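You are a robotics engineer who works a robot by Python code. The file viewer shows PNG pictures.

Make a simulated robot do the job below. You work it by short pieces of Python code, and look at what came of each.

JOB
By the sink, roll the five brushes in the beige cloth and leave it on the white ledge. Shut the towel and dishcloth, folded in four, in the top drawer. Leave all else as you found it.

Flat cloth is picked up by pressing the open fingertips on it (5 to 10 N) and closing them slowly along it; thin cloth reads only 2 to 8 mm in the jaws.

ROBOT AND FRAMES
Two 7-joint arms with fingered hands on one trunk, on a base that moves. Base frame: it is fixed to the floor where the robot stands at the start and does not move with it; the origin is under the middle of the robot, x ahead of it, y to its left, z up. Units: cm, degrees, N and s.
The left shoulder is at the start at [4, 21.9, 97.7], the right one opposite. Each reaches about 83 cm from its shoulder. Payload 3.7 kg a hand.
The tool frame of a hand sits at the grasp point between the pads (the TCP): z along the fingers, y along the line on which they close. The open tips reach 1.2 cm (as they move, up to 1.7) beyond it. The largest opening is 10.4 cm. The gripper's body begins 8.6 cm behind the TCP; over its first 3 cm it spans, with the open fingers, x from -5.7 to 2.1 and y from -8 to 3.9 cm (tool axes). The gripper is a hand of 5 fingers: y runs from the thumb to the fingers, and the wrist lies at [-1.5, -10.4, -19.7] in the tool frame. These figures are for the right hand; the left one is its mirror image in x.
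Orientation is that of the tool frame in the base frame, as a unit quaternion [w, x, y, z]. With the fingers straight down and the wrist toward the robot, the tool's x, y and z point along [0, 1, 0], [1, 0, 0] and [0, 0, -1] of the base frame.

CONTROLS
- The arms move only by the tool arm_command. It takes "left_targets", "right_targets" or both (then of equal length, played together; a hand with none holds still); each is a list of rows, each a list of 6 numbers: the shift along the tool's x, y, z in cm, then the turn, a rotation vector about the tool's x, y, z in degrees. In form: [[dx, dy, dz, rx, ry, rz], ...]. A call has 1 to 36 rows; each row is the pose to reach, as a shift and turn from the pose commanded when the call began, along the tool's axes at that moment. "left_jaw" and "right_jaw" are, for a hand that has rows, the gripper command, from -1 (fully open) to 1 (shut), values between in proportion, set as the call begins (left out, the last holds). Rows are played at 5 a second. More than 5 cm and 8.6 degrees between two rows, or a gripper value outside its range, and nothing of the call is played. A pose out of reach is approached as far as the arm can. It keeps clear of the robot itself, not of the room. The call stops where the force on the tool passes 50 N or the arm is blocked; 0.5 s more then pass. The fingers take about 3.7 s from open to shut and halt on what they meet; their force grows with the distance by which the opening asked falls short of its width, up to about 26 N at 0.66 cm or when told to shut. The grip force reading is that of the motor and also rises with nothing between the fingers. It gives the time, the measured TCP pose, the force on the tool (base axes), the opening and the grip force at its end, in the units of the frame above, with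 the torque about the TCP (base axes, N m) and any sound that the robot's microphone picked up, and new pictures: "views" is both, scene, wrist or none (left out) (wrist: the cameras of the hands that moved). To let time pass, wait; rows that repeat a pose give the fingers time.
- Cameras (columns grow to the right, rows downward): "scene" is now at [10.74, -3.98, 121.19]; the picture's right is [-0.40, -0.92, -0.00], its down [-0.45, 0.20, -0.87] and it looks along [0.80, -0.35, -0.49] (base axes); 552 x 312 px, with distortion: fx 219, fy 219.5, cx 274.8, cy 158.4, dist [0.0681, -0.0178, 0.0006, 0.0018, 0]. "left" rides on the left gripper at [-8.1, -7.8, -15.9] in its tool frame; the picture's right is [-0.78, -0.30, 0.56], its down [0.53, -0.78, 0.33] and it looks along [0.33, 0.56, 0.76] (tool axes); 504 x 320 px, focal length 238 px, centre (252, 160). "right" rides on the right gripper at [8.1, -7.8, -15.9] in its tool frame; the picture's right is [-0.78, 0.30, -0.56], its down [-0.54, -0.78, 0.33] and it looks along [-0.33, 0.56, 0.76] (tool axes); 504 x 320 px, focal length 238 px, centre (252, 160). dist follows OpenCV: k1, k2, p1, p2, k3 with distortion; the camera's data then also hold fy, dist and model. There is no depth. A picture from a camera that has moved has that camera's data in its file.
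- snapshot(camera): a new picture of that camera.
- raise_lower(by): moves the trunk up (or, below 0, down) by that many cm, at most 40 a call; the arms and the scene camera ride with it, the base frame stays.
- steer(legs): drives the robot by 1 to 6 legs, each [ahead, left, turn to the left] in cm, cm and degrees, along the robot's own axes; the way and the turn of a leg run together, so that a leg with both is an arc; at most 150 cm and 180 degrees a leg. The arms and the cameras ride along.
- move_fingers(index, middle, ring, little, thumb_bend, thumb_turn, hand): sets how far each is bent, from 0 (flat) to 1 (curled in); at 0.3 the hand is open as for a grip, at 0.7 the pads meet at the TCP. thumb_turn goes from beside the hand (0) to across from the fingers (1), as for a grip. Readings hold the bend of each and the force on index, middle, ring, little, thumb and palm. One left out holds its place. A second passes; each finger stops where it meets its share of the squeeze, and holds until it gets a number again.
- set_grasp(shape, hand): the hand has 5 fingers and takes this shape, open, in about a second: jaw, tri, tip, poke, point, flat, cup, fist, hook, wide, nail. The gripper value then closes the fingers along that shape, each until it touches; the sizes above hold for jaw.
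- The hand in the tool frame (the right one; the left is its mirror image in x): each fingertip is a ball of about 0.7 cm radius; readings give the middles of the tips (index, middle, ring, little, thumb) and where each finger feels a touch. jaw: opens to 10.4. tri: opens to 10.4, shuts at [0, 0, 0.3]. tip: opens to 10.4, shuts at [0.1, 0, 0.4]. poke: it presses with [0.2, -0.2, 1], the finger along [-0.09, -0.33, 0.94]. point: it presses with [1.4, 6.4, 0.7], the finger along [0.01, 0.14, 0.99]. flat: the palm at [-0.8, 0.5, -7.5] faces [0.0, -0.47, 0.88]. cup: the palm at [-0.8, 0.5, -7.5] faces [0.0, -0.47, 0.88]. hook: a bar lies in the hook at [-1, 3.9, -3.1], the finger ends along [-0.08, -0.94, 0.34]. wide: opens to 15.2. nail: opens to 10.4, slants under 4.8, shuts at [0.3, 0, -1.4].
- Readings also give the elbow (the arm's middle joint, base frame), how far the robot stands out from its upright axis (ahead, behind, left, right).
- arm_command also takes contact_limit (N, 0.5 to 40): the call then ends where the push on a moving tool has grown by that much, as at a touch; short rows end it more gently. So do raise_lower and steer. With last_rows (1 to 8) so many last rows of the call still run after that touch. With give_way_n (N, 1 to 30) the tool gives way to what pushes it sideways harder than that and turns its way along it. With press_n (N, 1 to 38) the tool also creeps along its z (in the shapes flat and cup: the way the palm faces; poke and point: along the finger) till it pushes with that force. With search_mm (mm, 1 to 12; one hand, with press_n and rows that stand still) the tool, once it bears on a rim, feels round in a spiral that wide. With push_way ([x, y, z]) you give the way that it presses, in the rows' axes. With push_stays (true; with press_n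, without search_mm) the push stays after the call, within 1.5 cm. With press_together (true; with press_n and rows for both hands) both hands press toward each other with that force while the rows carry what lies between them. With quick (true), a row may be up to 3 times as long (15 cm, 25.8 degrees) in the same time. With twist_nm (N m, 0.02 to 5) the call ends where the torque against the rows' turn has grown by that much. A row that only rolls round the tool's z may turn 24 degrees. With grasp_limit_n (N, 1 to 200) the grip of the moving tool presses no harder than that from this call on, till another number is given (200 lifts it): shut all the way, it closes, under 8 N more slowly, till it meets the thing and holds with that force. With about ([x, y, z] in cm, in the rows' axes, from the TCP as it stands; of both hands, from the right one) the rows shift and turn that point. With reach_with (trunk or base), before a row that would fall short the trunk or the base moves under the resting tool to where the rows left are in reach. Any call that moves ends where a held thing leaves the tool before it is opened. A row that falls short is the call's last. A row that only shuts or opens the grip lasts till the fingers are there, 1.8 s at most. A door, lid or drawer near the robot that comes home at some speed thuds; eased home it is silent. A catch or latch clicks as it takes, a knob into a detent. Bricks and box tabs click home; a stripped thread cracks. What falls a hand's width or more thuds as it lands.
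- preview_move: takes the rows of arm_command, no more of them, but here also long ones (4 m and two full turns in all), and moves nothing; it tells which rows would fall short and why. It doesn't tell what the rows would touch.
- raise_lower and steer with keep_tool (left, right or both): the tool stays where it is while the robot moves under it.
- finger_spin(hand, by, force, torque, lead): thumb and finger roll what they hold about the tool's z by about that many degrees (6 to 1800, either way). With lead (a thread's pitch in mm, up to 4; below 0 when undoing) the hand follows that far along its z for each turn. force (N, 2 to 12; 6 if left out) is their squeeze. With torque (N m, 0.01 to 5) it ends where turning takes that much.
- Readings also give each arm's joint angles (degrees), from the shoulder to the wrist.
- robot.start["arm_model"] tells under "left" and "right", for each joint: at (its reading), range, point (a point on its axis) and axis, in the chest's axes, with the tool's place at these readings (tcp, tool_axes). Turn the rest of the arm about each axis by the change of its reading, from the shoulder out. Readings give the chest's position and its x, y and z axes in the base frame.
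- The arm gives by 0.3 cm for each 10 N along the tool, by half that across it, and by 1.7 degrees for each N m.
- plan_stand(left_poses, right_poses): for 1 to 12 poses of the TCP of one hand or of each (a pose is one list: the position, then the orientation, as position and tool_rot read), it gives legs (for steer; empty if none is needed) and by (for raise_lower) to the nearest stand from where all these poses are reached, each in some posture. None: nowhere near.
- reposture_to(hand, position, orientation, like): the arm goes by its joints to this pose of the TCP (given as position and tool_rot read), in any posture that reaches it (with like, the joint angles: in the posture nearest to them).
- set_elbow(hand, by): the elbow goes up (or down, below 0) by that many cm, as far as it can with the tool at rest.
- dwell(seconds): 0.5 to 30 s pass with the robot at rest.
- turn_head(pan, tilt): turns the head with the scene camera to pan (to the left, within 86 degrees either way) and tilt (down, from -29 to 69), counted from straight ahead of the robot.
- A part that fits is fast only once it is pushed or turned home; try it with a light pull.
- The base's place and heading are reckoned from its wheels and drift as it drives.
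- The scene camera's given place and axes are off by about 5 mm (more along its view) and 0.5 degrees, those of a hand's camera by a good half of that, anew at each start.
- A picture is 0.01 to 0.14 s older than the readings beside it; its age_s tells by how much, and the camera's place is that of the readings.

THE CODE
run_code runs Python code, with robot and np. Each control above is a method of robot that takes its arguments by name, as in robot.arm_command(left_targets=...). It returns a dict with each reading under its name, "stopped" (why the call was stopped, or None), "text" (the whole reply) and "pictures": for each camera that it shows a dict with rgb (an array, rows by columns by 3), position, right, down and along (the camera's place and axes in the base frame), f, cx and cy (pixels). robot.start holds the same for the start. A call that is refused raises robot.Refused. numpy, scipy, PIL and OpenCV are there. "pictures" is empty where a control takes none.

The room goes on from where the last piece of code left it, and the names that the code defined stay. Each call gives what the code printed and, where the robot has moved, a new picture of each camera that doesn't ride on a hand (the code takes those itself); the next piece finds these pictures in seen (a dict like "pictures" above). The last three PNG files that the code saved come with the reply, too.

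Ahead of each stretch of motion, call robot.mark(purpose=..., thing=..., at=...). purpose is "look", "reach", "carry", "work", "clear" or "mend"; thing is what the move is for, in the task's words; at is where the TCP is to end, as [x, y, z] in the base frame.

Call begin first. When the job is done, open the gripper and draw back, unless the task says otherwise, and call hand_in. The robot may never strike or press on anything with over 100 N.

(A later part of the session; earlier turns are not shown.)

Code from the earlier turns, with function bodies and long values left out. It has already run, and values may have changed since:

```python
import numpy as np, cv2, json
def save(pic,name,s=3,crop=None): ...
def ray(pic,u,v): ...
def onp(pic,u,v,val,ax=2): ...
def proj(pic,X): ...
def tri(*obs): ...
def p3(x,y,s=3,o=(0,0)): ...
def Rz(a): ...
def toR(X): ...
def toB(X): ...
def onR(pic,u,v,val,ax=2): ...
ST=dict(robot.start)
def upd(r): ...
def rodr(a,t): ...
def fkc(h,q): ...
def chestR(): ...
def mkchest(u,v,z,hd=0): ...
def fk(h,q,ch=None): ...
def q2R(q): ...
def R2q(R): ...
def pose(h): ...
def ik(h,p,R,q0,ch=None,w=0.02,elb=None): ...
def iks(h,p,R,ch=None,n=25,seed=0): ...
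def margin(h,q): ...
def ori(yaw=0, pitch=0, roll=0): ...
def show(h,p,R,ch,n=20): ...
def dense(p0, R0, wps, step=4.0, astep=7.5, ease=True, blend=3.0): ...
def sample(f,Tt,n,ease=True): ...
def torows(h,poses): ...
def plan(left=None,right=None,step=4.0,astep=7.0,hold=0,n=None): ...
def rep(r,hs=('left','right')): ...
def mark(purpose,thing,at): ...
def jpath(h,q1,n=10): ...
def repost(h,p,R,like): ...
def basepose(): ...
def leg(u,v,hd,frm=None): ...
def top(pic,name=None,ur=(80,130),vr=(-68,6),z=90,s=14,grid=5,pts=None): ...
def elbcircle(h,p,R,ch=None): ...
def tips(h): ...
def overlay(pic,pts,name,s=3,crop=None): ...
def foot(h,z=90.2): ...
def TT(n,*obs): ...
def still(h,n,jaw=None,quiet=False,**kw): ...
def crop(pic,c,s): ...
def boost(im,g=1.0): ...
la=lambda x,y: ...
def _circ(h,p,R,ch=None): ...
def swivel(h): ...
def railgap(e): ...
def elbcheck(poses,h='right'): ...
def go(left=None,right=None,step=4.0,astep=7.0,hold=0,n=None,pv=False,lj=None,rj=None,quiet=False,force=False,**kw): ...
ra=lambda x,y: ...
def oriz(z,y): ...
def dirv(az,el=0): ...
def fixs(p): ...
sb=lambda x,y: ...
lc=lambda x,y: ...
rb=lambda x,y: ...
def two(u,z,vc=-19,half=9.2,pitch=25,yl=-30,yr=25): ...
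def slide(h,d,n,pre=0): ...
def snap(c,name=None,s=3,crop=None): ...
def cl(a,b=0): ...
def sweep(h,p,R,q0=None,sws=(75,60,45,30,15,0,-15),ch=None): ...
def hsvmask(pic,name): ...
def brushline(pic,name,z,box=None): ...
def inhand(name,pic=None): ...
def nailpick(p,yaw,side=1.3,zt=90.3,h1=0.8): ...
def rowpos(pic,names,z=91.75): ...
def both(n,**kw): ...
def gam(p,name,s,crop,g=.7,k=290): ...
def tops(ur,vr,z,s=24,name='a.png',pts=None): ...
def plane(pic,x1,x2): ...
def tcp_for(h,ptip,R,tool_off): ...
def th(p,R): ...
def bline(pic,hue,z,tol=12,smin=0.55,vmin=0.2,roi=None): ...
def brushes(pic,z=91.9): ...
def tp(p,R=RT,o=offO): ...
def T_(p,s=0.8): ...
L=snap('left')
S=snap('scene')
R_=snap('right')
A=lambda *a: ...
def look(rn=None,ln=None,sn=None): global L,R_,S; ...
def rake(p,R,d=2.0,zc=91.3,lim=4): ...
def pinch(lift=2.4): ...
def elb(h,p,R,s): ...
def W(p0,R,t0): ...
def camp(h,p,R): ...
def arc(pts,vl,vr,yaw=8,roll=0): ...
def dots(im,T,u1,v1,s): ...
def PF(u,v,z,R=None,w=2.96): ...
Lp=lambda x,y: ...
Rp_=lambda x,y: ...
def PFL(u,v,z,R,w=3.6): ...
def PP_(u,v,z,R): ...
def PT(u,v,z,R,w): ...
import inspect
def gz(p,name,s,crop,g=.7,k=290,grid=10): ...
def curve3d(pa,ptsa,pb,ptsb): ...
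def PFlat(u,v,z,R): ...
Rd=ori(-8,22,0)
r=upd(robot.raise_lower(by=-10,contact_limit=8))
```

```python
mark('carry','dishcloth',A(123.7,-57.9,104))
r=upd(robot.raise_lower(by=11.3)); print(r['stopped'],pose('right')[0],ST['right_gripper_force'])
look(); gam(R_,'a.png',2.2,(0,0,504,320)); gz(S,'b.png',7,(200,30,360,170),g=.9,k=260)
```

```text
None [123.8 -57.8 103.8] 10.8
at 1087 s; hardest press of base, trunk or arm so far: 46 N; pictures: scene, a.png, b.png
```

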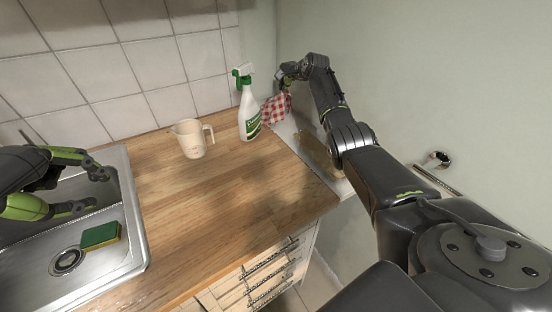

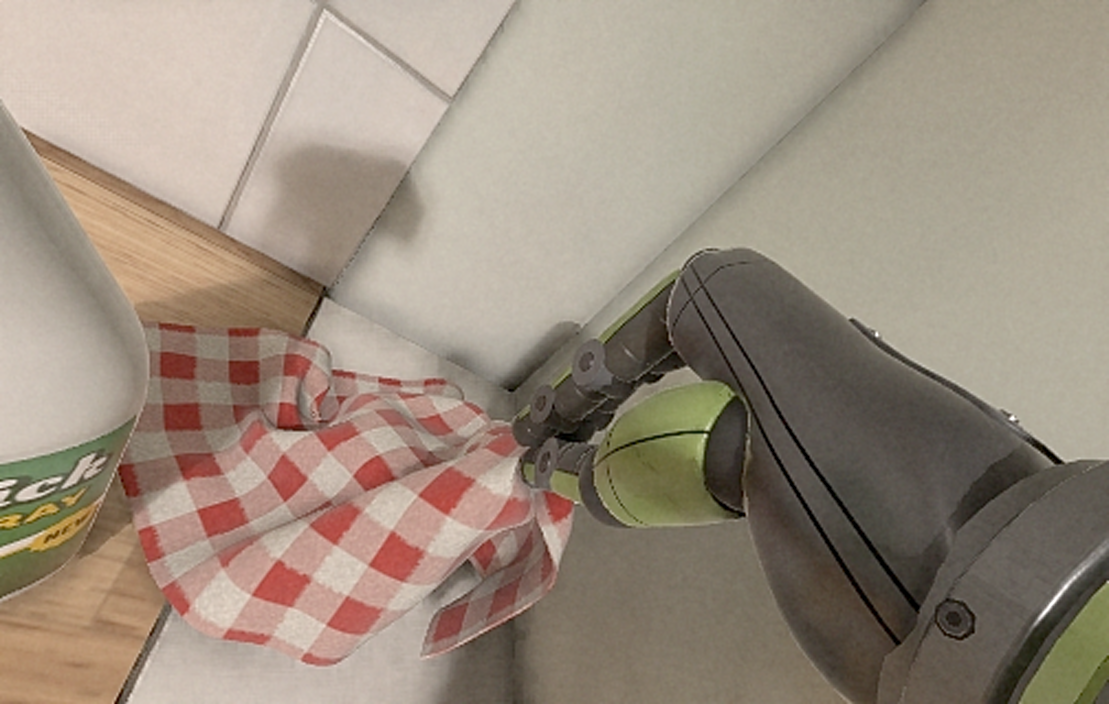

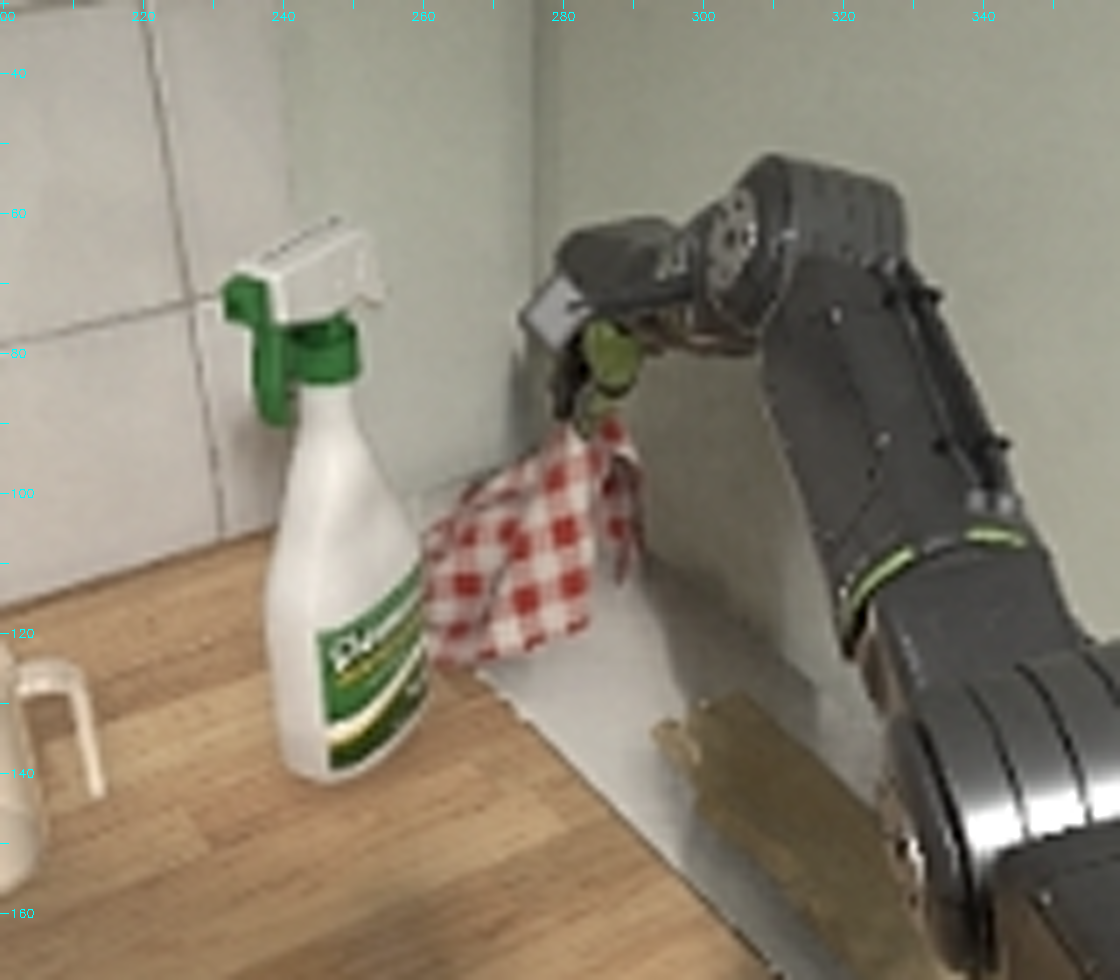

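```python
go(right=[(A(124,-57.5,112),ori(-8,32,0),2.0),(A(124,-57,120),ori(-8,42,0),2.0)],contact_limit=8,hold=1)
look(); gam(R_,'a.png',2.2,(0,0,504,320)); gam(S,'b.png',2.2,(0,0,552,312))
```

```text
t 1095.0 stopped: None
  right [123.9 -57.  120.1] z [0.67, -0.09, -0.74] yaw -8 F [-0.3  0.3  1.4] w 0.0 gf 11.3 ff [0.0, 0.1, 0.0, 0.0, 0.0, 0.0] elb [ 79.  -46.3 113. ] q [ 63.  31.   1.  58.  32. -46. -14.]
at 1095 s; hardest press of base, trunk or arm so far: 46 N; pictures: scene, a.png, b.png
```

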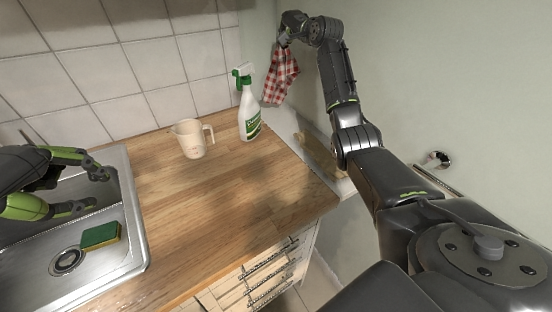

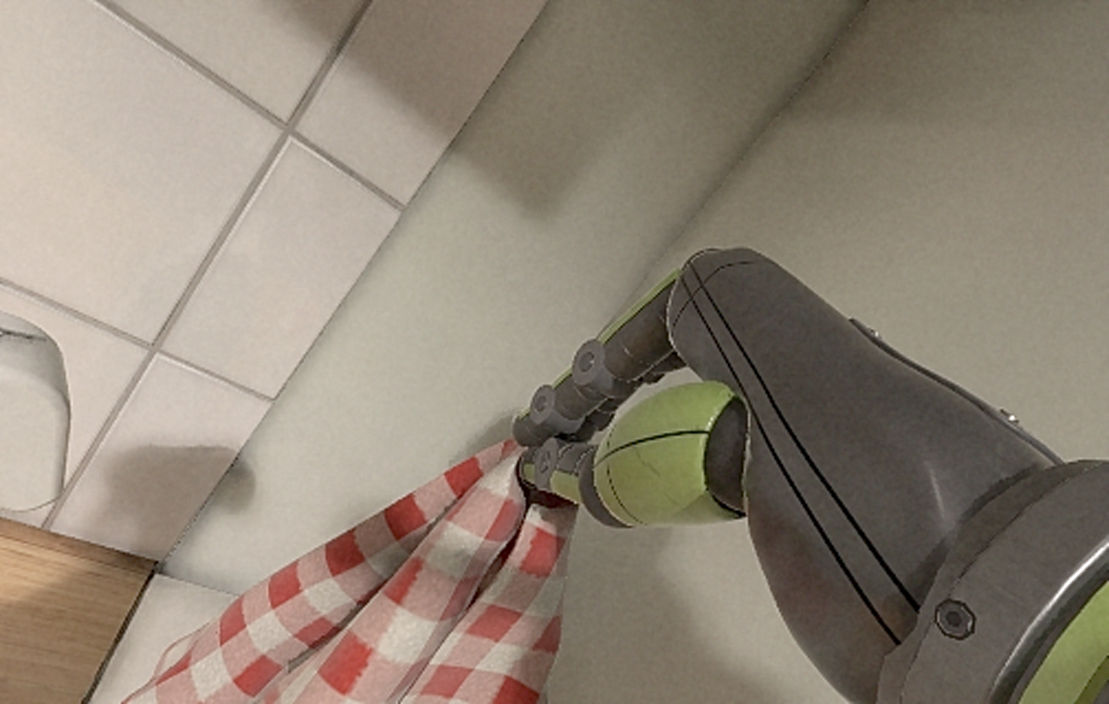

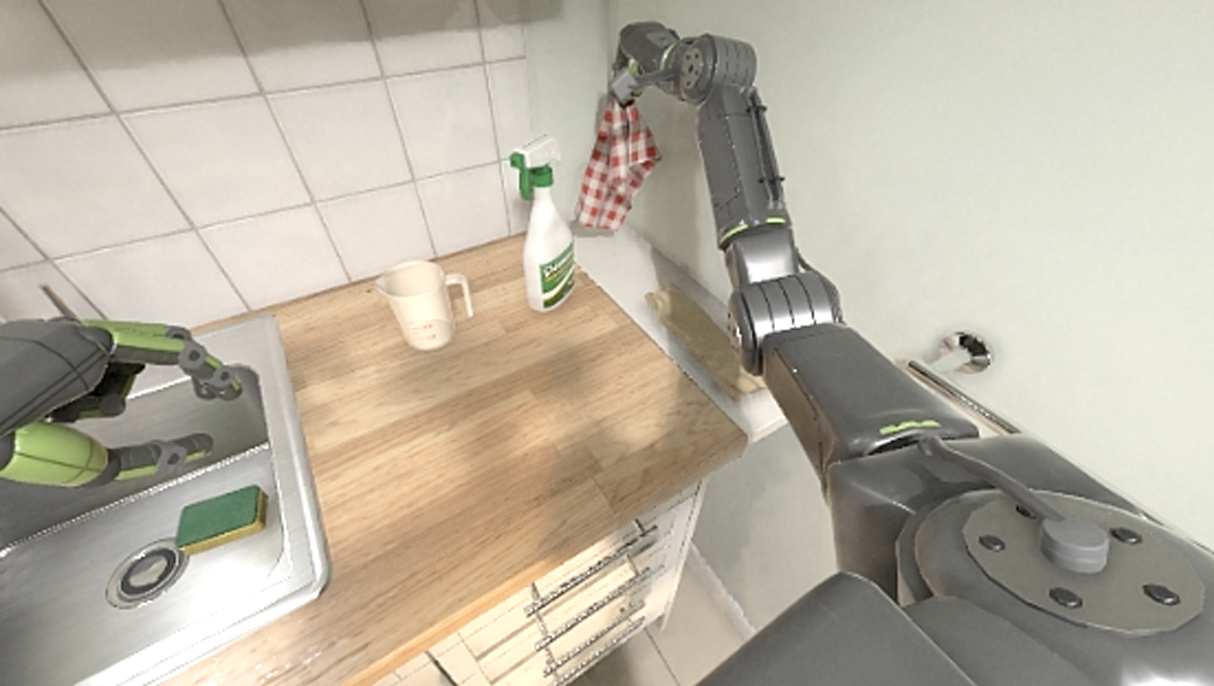

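```python
mark('carry','dishcloth',A(90,-16,124))
r=upd(robot.steer(legs=[[-14.5,1.0,0],[0,8.5,0]])); print(r['stopped'],basepose(),pose('right')[0])
Rh=ori(15,45,0)
go(right=[(A(100,-36,122),ori(0,44,0),2.5),(A(91,-16,123),Rh,2.5)],left=[(A(78,10,112),ori(-40,45,-5),2)],hold=2,lj=-0.1)
r=upd(robot.turn_head(pan=-22,tilt=38))
look(); gam(L,'a.png',2.2,(0,0,504,320)); gam(S,'b.png',2.2,(0,0,552,312)); gam(R_,'c.png',2.2,(0,0,504,320))
```

```text
None (np.float64(35.53106614200347), np.float64(1.7040653780225736), np.float64(-0.10000000000000142)) [109.3 -47.3 120.1]
t 1102.8 stopped: None
  left [ 78.    9.9 112. ] z [0.48, -0.52, -0.71] yaw -40 F [-1.6 -0.3  0.2] w 5.68 gf 0.0 ff [0.1, 0.1, 0.0, 0.0, 0.0, 0.0] elb [ 52.1  52.7 121.9] q [ 84.  71. -96. 140.  -4. -27.  90.]
  right [ 91.  -16.2 123.1] z [0.68, 0.18, -0.71] yaw 15 F [-0.7 -0.5  1.8] w 0.0 gf 10.4 ff [0.0, 0.1, 0.1, 0.1, 0.0, 0.0] elb [ 61.4 -30.8 103. ] q [ 44.  19.  -6. 124.  26. -80.  12.]
at 1105 s; hardest press of base, trunk or arm so far: 46 N; pictures: scene, a.png, b.png, c.png
```

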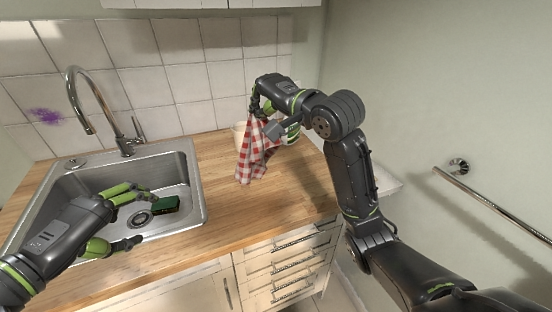

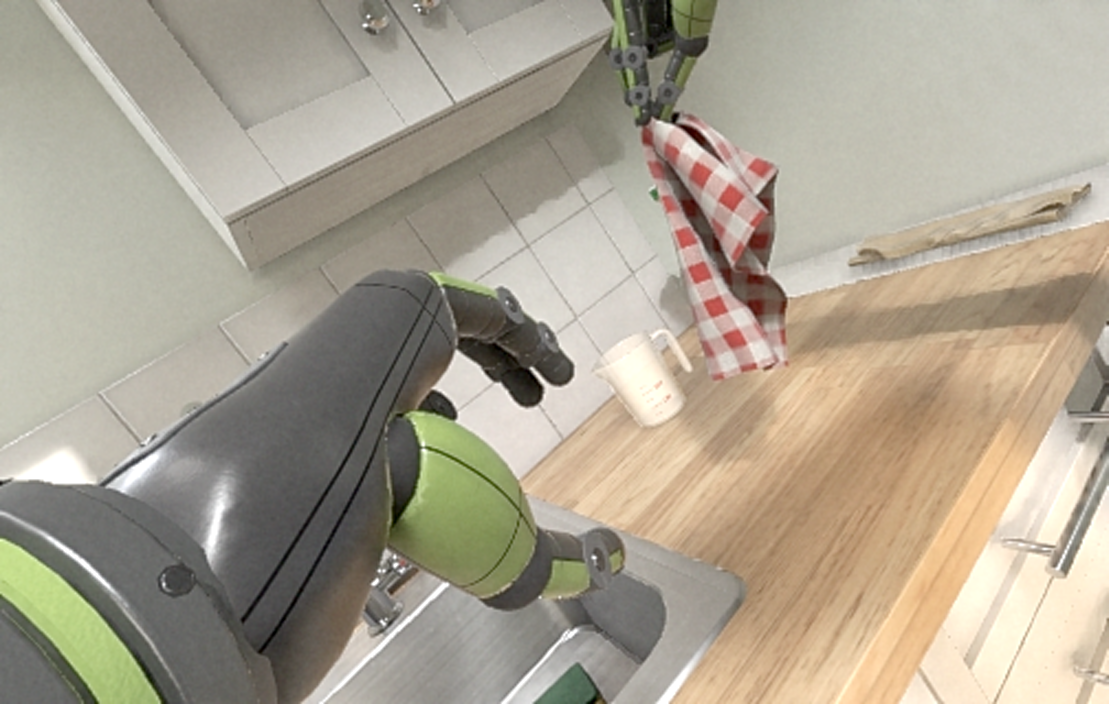

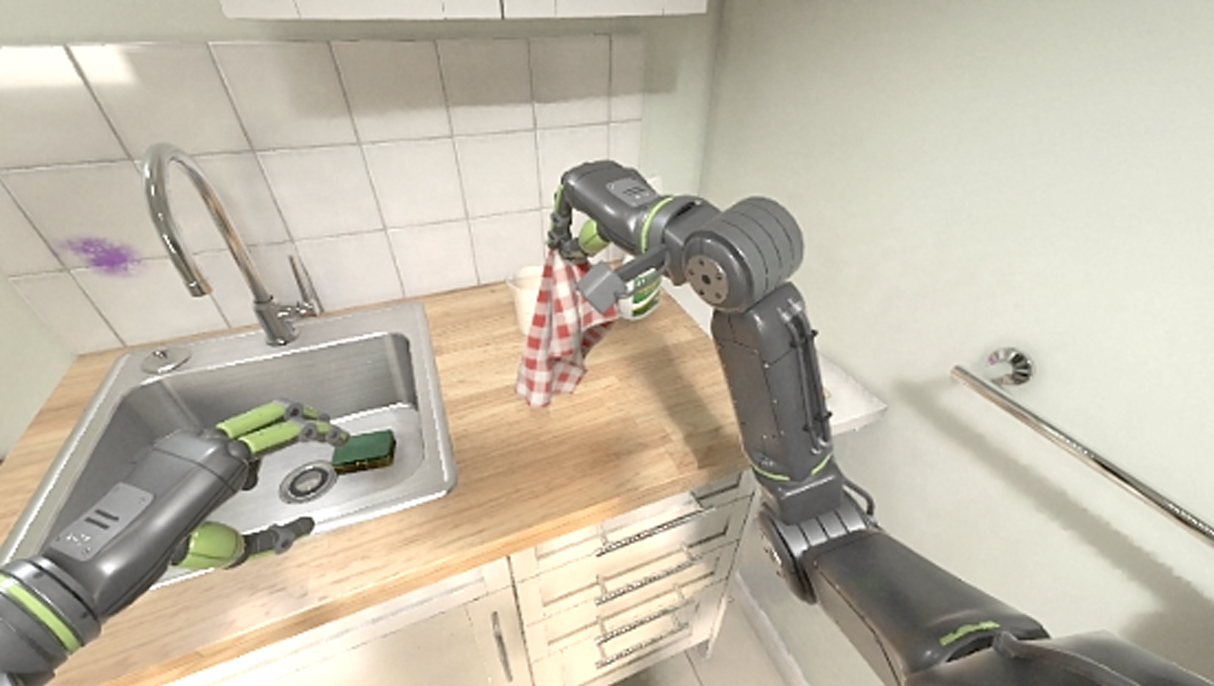

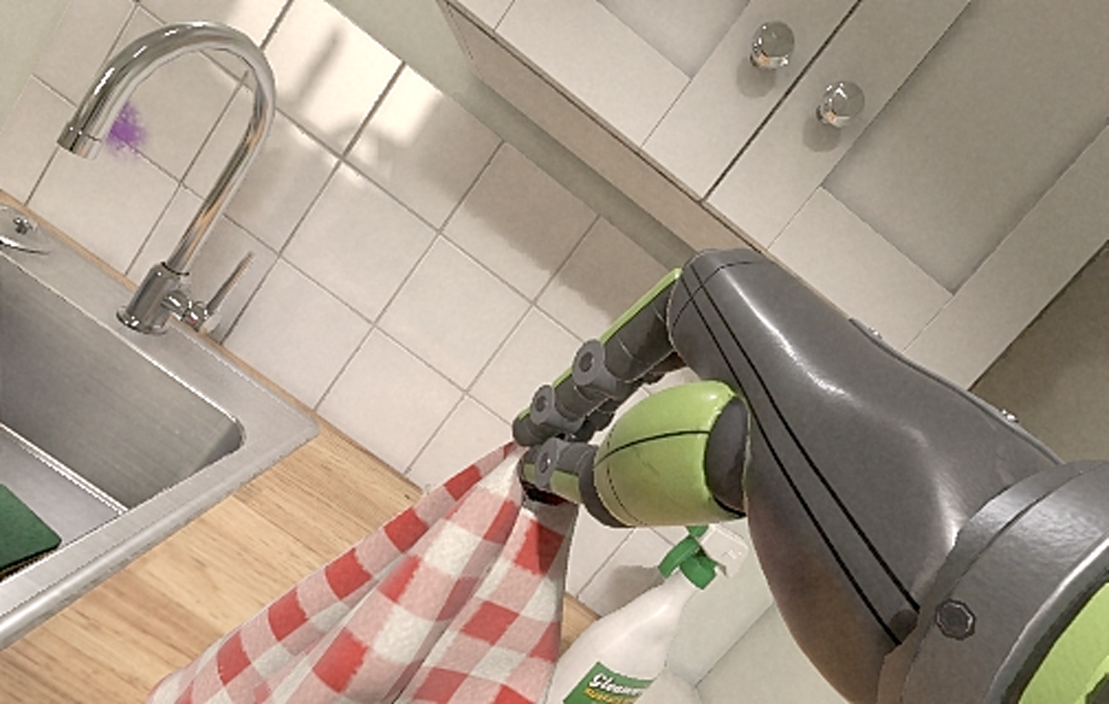

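```python
gz(L,'a.png',8,(270,40,390,185),g=.8,k=280); gz(S,'b.png',11,(215,100,300,195),g=.9,k=265); gz(L,'c.png',8,(375,70,504,135),g=.8,k=280)
print(toR(L['position']),toR(S['position']),toR(R_['position']))
```

```text
[ 60.4  15.9 118.3] [ 45.7  -2.4 145.5] [ 72.6 -12.8 128.5]
at 1105 s; hardest press of base, trunk or arm so far: 46 N; pictures: a.png, b.png, c.png
```

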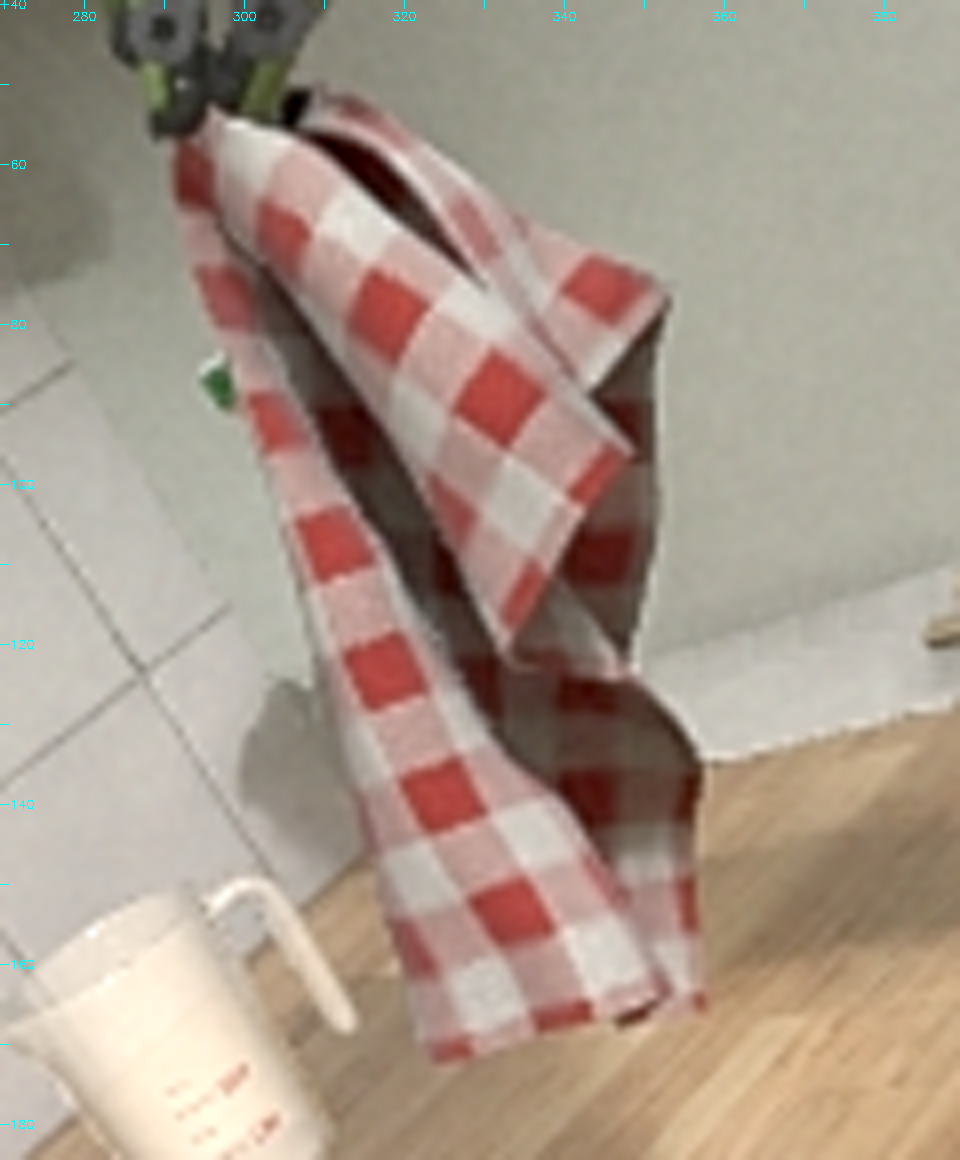

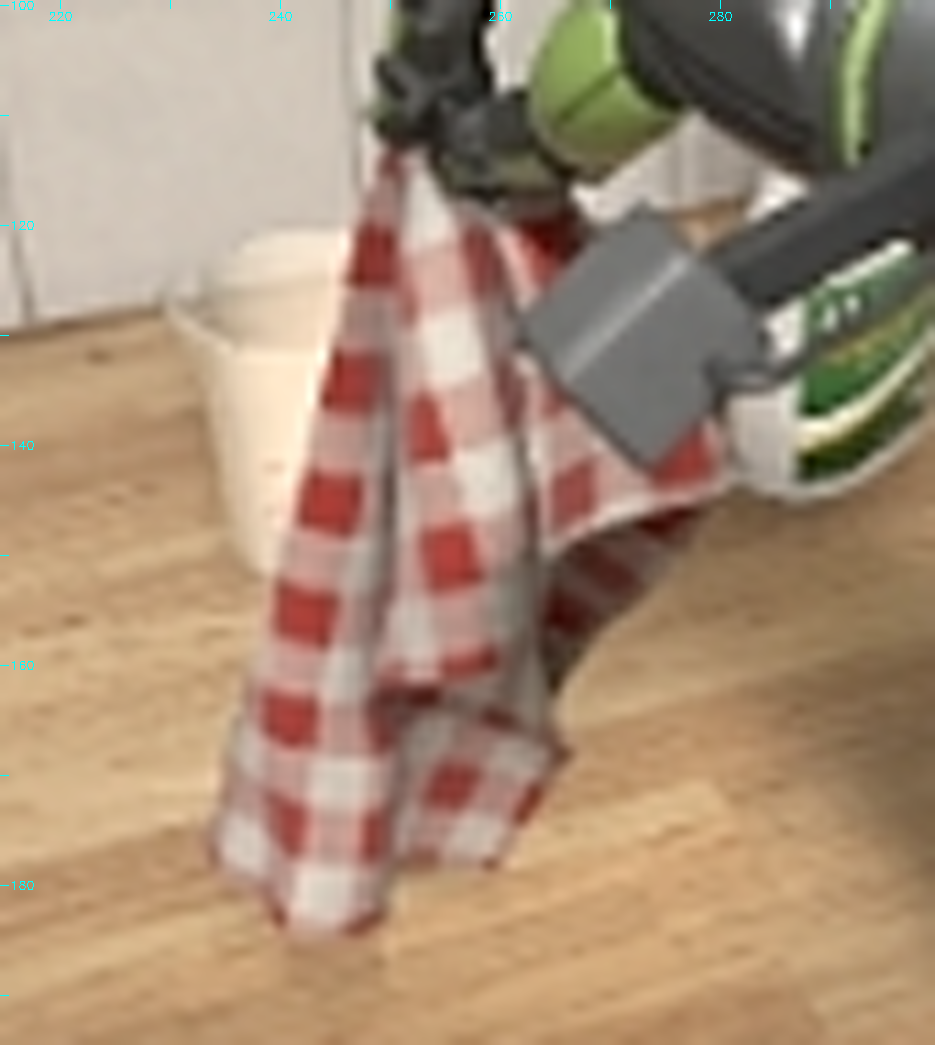

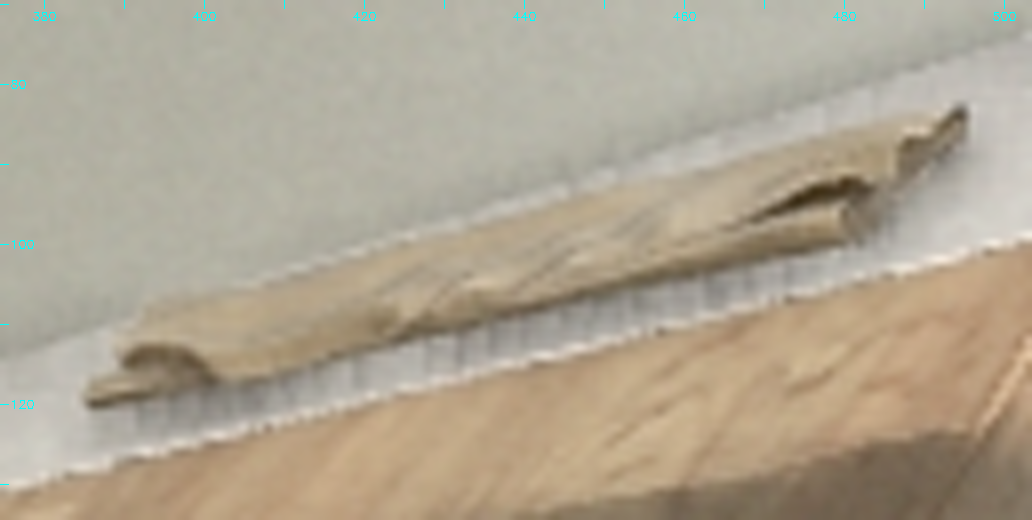

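```python
TT('corner',(L,357.5,165.5),(S,259.5,178.3))
TT('side up',(L,357.5,136),(S,266,168))
TT('red half',(L,356,153),(S,263,173))
TT('red sq',(L,343,140),(S,255.5,171))
TT('hem a',(L,352,164),(S,249.5,183))
TT('hem b',(L,340,166.5),(S,248,184))
TT('hem c',(L,326,171),(S,239.5,183))
TT('red1',(L,333.5,153),(S,240.5,175))
TT('red1b',(L,333.5,153),(S,249,175))
TT('red2',(L,325,139),(S,241,165))
TT('red3',(L,317.5,123.5),(S,242,155.5))
TT('red4',(L,311,107.5),(S,244.5,145))
TT('flap red',(L,332,89),(S,255.5,150))
TT('flap hem',(L,348,96),(S,259.5,160))
TT('flap hem2',(L,333,120),(S,249,162))
TT('right tip',(L,353,77),(S,281,143))
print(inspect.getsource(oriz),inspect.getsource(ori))
```

```text
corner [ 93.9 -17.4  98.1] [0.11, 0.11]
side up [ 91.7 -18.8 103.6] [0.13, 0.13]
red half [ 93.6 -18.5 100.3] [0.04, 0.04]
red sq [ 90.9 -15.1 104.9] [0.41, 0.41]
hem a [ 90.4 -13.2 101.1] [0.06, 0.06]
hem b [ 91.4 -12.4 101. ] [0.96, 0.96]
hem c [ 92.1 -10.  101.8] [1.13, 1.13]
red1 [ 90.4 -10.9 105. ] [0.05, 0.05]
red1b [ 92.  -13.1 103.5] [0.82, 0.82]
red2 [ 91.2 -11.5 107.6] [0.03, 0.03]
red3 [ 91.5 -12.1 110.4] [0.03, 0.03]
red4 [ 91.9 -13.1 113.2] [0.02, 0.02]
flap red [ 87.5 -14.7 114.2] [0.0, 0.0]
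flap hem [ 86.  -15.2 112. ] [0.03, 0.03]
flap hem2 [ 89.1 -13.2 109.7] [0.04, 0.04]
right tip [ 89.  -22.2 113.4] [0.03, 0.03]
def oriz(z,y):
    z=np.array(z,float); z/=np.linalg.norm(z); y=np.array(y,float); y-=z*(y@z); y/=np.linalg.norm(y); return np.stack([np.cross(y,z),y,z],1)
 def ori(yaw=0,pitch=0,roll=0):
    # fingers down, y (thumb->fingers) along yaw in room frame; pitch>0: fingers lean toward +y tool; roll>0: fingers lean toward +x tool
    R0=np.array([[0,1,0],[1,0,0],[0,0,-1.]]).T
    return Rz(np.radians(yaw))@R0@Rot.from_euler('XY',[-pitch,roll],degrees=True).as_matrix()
at 1105 s; hardest press of base, trunk or arm so far: 46 N; pictures: none, as the robot has not moved
```

```python
Rl=oriz((0.35,-0.85,0.36),(0.92,0.38,0))
pl=A(93.9,-17.4,110.6)-10*Rl[:,2]-A(0,0,.5)
print(pl,camp('left',pl,Rl),pl+Rl@A(1.5,-10.4,-19.7))
go(left=[(pl,Rl)],right=[(A(91,-16.2,135),Rh)],pv=True,astep=7)
for q in iks('left',pl,Rl,n=8)[:5]: print(np.round(q))
print(ST['left_joint angles'])
```

```text
[ 90.4  -8.8 106.5] [ 76.4   4.7 108.2] [74.   3.7 97.9]
swivel, rail gap now, with drift: (19, np.float64(20.7), np.float64(15.7))
16 rows: every row is in reach
[  30.    9.  -56.   87.  -85.  -28. -147.]
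[ 32.  11. -60.  87.  97.  31.  33.]
[ 40.  14. -72.  87. 104.  40.  36.]
[  9. -21. -14.  87. 100. -15. -12.]
[  41.   15.  -72.   87.  -76.  -41. -144.]
[84.0, 70.6, -95.7, 140.3, -3.6, -26.6, 90.1]
at 1105 s; hardest press of base, trunk or arm so far: 46 N; pictures: scene
```

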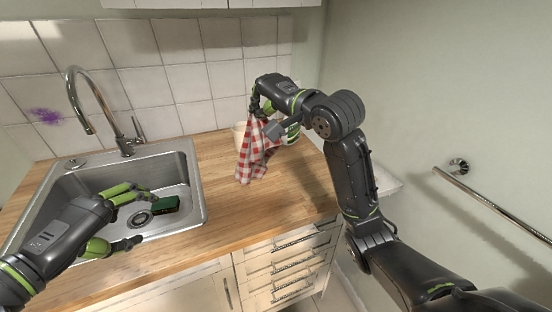

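```python
mark('reach','dishcloth corner',pl)
go(left=[(pl,Rl)],right=[(A(91,-16.2,135),Rh)],astep=6,step=2.5,hold=3,lj=0.0)
look(); gam(L,'a.png',2.2,(0,0,504,320)); gam(S,'b.png',2.2,(0,0,552,312))
```

```text
t 1111.9 stopped: None
  left [ 90.4  -8.9 106.6] z [0.35, -0.86, 0.37] yaw 22 F [-1.7  0.1  0. ] w 5.2 gf 0.0 ff [0.0, 0.0, 0.1, 0.1, 0.0, 0.1] elb [50.6 21.2 93.7] q [ 18.  -2. -36.  87.  68.  10.  42.]
  right [ 90.9 -16.2 134.9] z [0.69, 0.18, -0.71] yaw 15 F [-0.5 -0.1  1.3] w 0.0 gf 10.6 ff [0.0, 0.0, 0.0, 0.1, 0.1, 0.0] elb [ 67.7 -30.1 113.3] q [ 67.  18.  -8. 115.  30. -92.  14.]
at 1112 s; hardest press of base, trunk or arm so far: 46 N; pictures: scene, a.png, b.png
```

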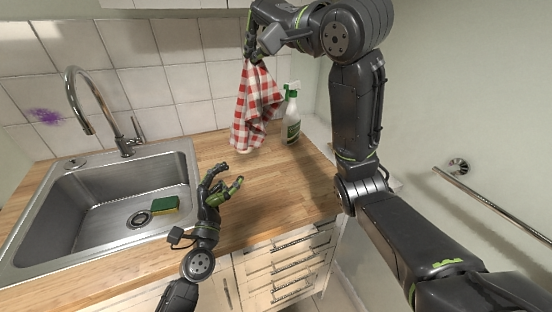

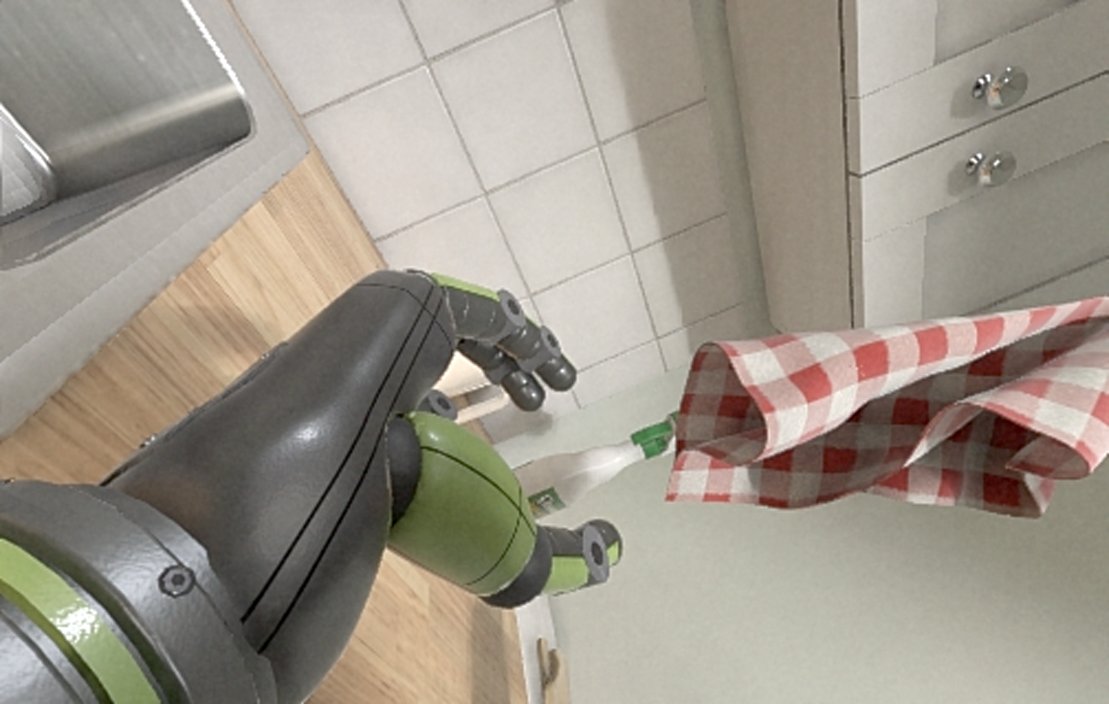

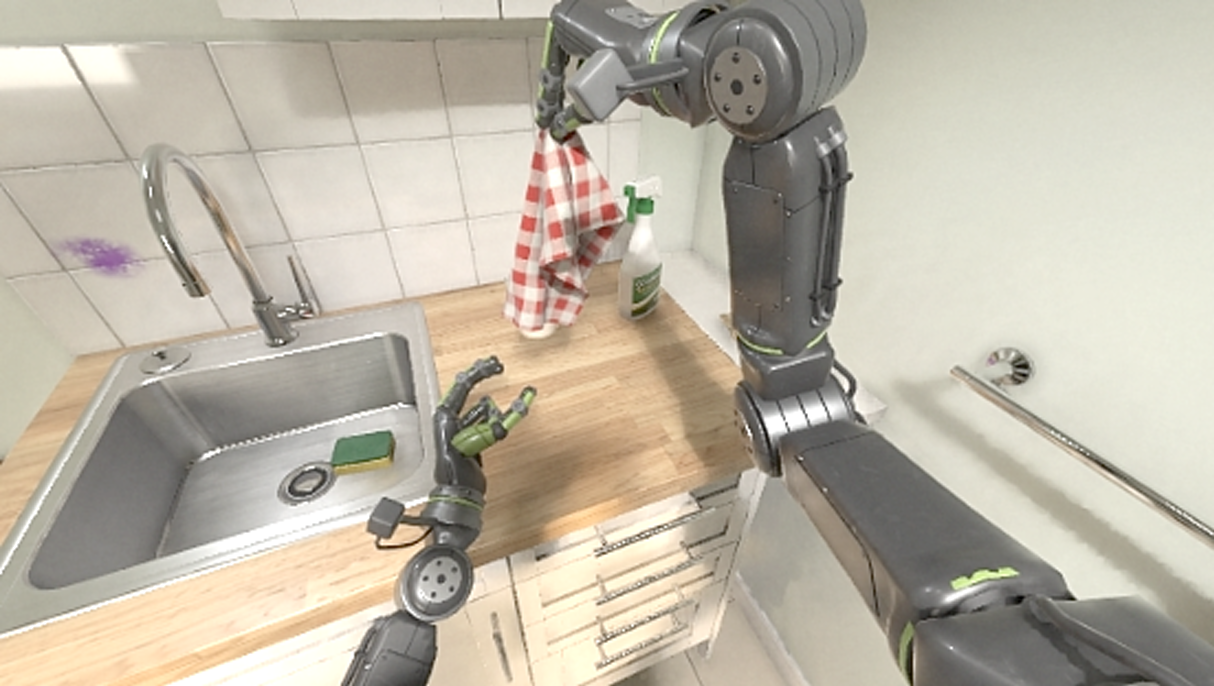

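```python
gz(L,'a.png',9,(290,140,410,245),g=.7,k=290); gz(S,'b.png',14,(220,105,290,165),g=.9,k=265)
print(toR(L['position']),toR(S['position']))
```

```text
[ 76.2   4.6 108.2] [ 45.8  -2.6 145.6]
at 1112 s; hardest press of base, trunk or arm so far: 46 N; pictures: a.png, b.png
```

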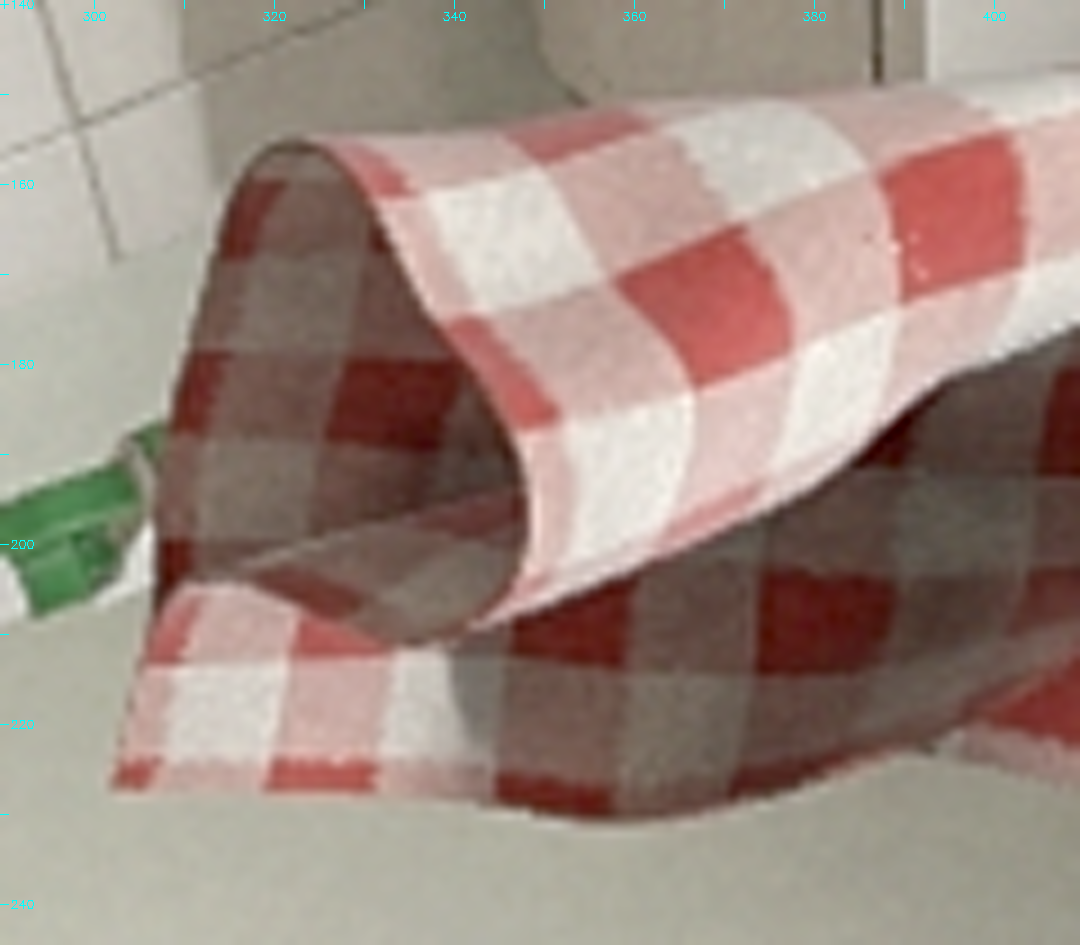

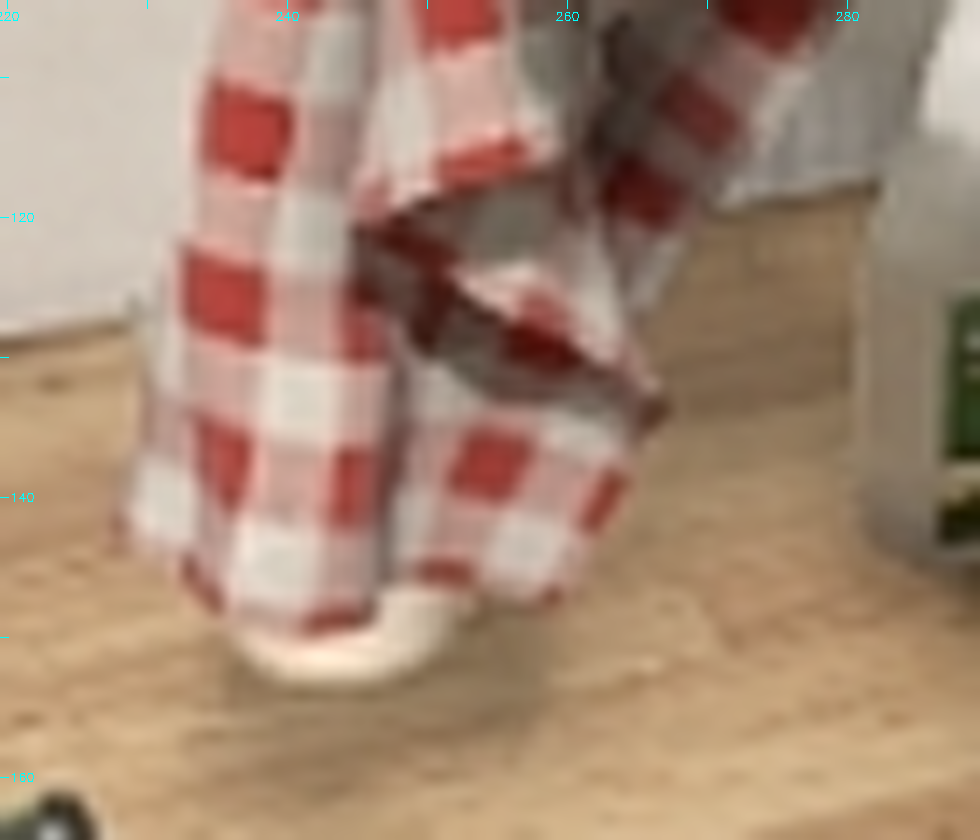

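```python
cA=TT('corner A',(L,302,227),(S,259,147.5))
e1=TT('side red1',(L,325,226),(S,262.5,140))
e2=TT('side red2',(L,351,228),(S,266,133.5))
h1=TT('hem red1',(L,308.5,207),(S,251,145.5))
q=TT('red sq',(L,328,208),(S,254.5,137.5))
TT('loop left',(L,322,155),(S,228,143))
TT('hem front red',(L,346,181),(S,243,149))
TT('hem front red b',(L,346,181),(S,234,146))
n=np.cross(e1-cA,h1-cA); n/=np.linalg.norm(n); print(n)
print('B ray',[onR(L,315,203,u,0).round(1).tolist() for u in (92,93,94)])
```

```text
corner A [ 93.7 -17.9 110. ] [0.19, 0.19]
side red1 [ 93.3 -18.9 112.4] [0.16, 0.16]
side red2 [ 92.3 -19.6 114.9] [0.13, 0.13]
hem red1 [ 93.8 -15.6 111.3] [0.04, 0.04]
red sq [ 93.9 -16.9 113.4] [0.17, 0.17]
loop left [ 93.6  -9.4 113.8] [0.0, 0.0]
hem front red [ 90.4 -11.8 114.1] [0.97, 0.97]
hem front red b [ 90.6 -10.5 114.5] [0.15, 0.15]
[-1.   0.1 -0.1]
B ray [[92.0, -13.3, 111.7], [93.0, -14.5, 111.9], [94.0, -15.6, 112.1]]
at 1112 s; hardest press of base, trunk or arm so far: 46 N; pictures: none, as the robot has not moved
```

```python
Rl=oriz((0.12,-0.84,0.53),(0.99,0.14,0))
g=A(93.65,-17.5,112.1); pg=g-0.35*Rl[:,2]
mark('reach','dishcloth corner',pg)
go(left=[(pg-4*Rl[:,2],Rl,1.5),(pg,Rl,0.9)],lj=0.3,hold=1,astep=4)
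look(); gz(L,'a.png',5,(200,120,420,280)); gz(S,'b.png',9,(200,100,300,190),g=.9,k=265)
still('left',7,1.0,grasp_limit_n=11)
look(); gz(L,'c.png',5,(200,120,420,280))
```

```text
t 1114.9 stopped: None
  left [ 93.7 -17.2 111.9] z [0.12, -0.84, 0.53] yaw 8 F [-1.9  0.4  0.4] w 3.66 gf 0.1 ff [0.0, 0.1, 0.1, 0.0, 0.0, 0.0] elb [ 62.9  20.5 102. ] q [ 46.  -2. -63.  64.  68.  29.  79.]
t 1118.6 stopped: None
  left [ 93.6 -17.2 111.9] z [0.12, -0.84, 0.53] yaw 8 F [-2.   0.2  0.4] w 0.0 gf 11.7 ff [0.1, 0.1, 0.0, 0.0, 0.1, 0.1] elb [ 62.9  20.5 102. ] q [ 46.  -2. -63.  64.  68.  29.  79.]
at 1119 s; hardest press of base, trunk or arm so far: 46 N; pictures: scene, a.png, b.png, c.png
```

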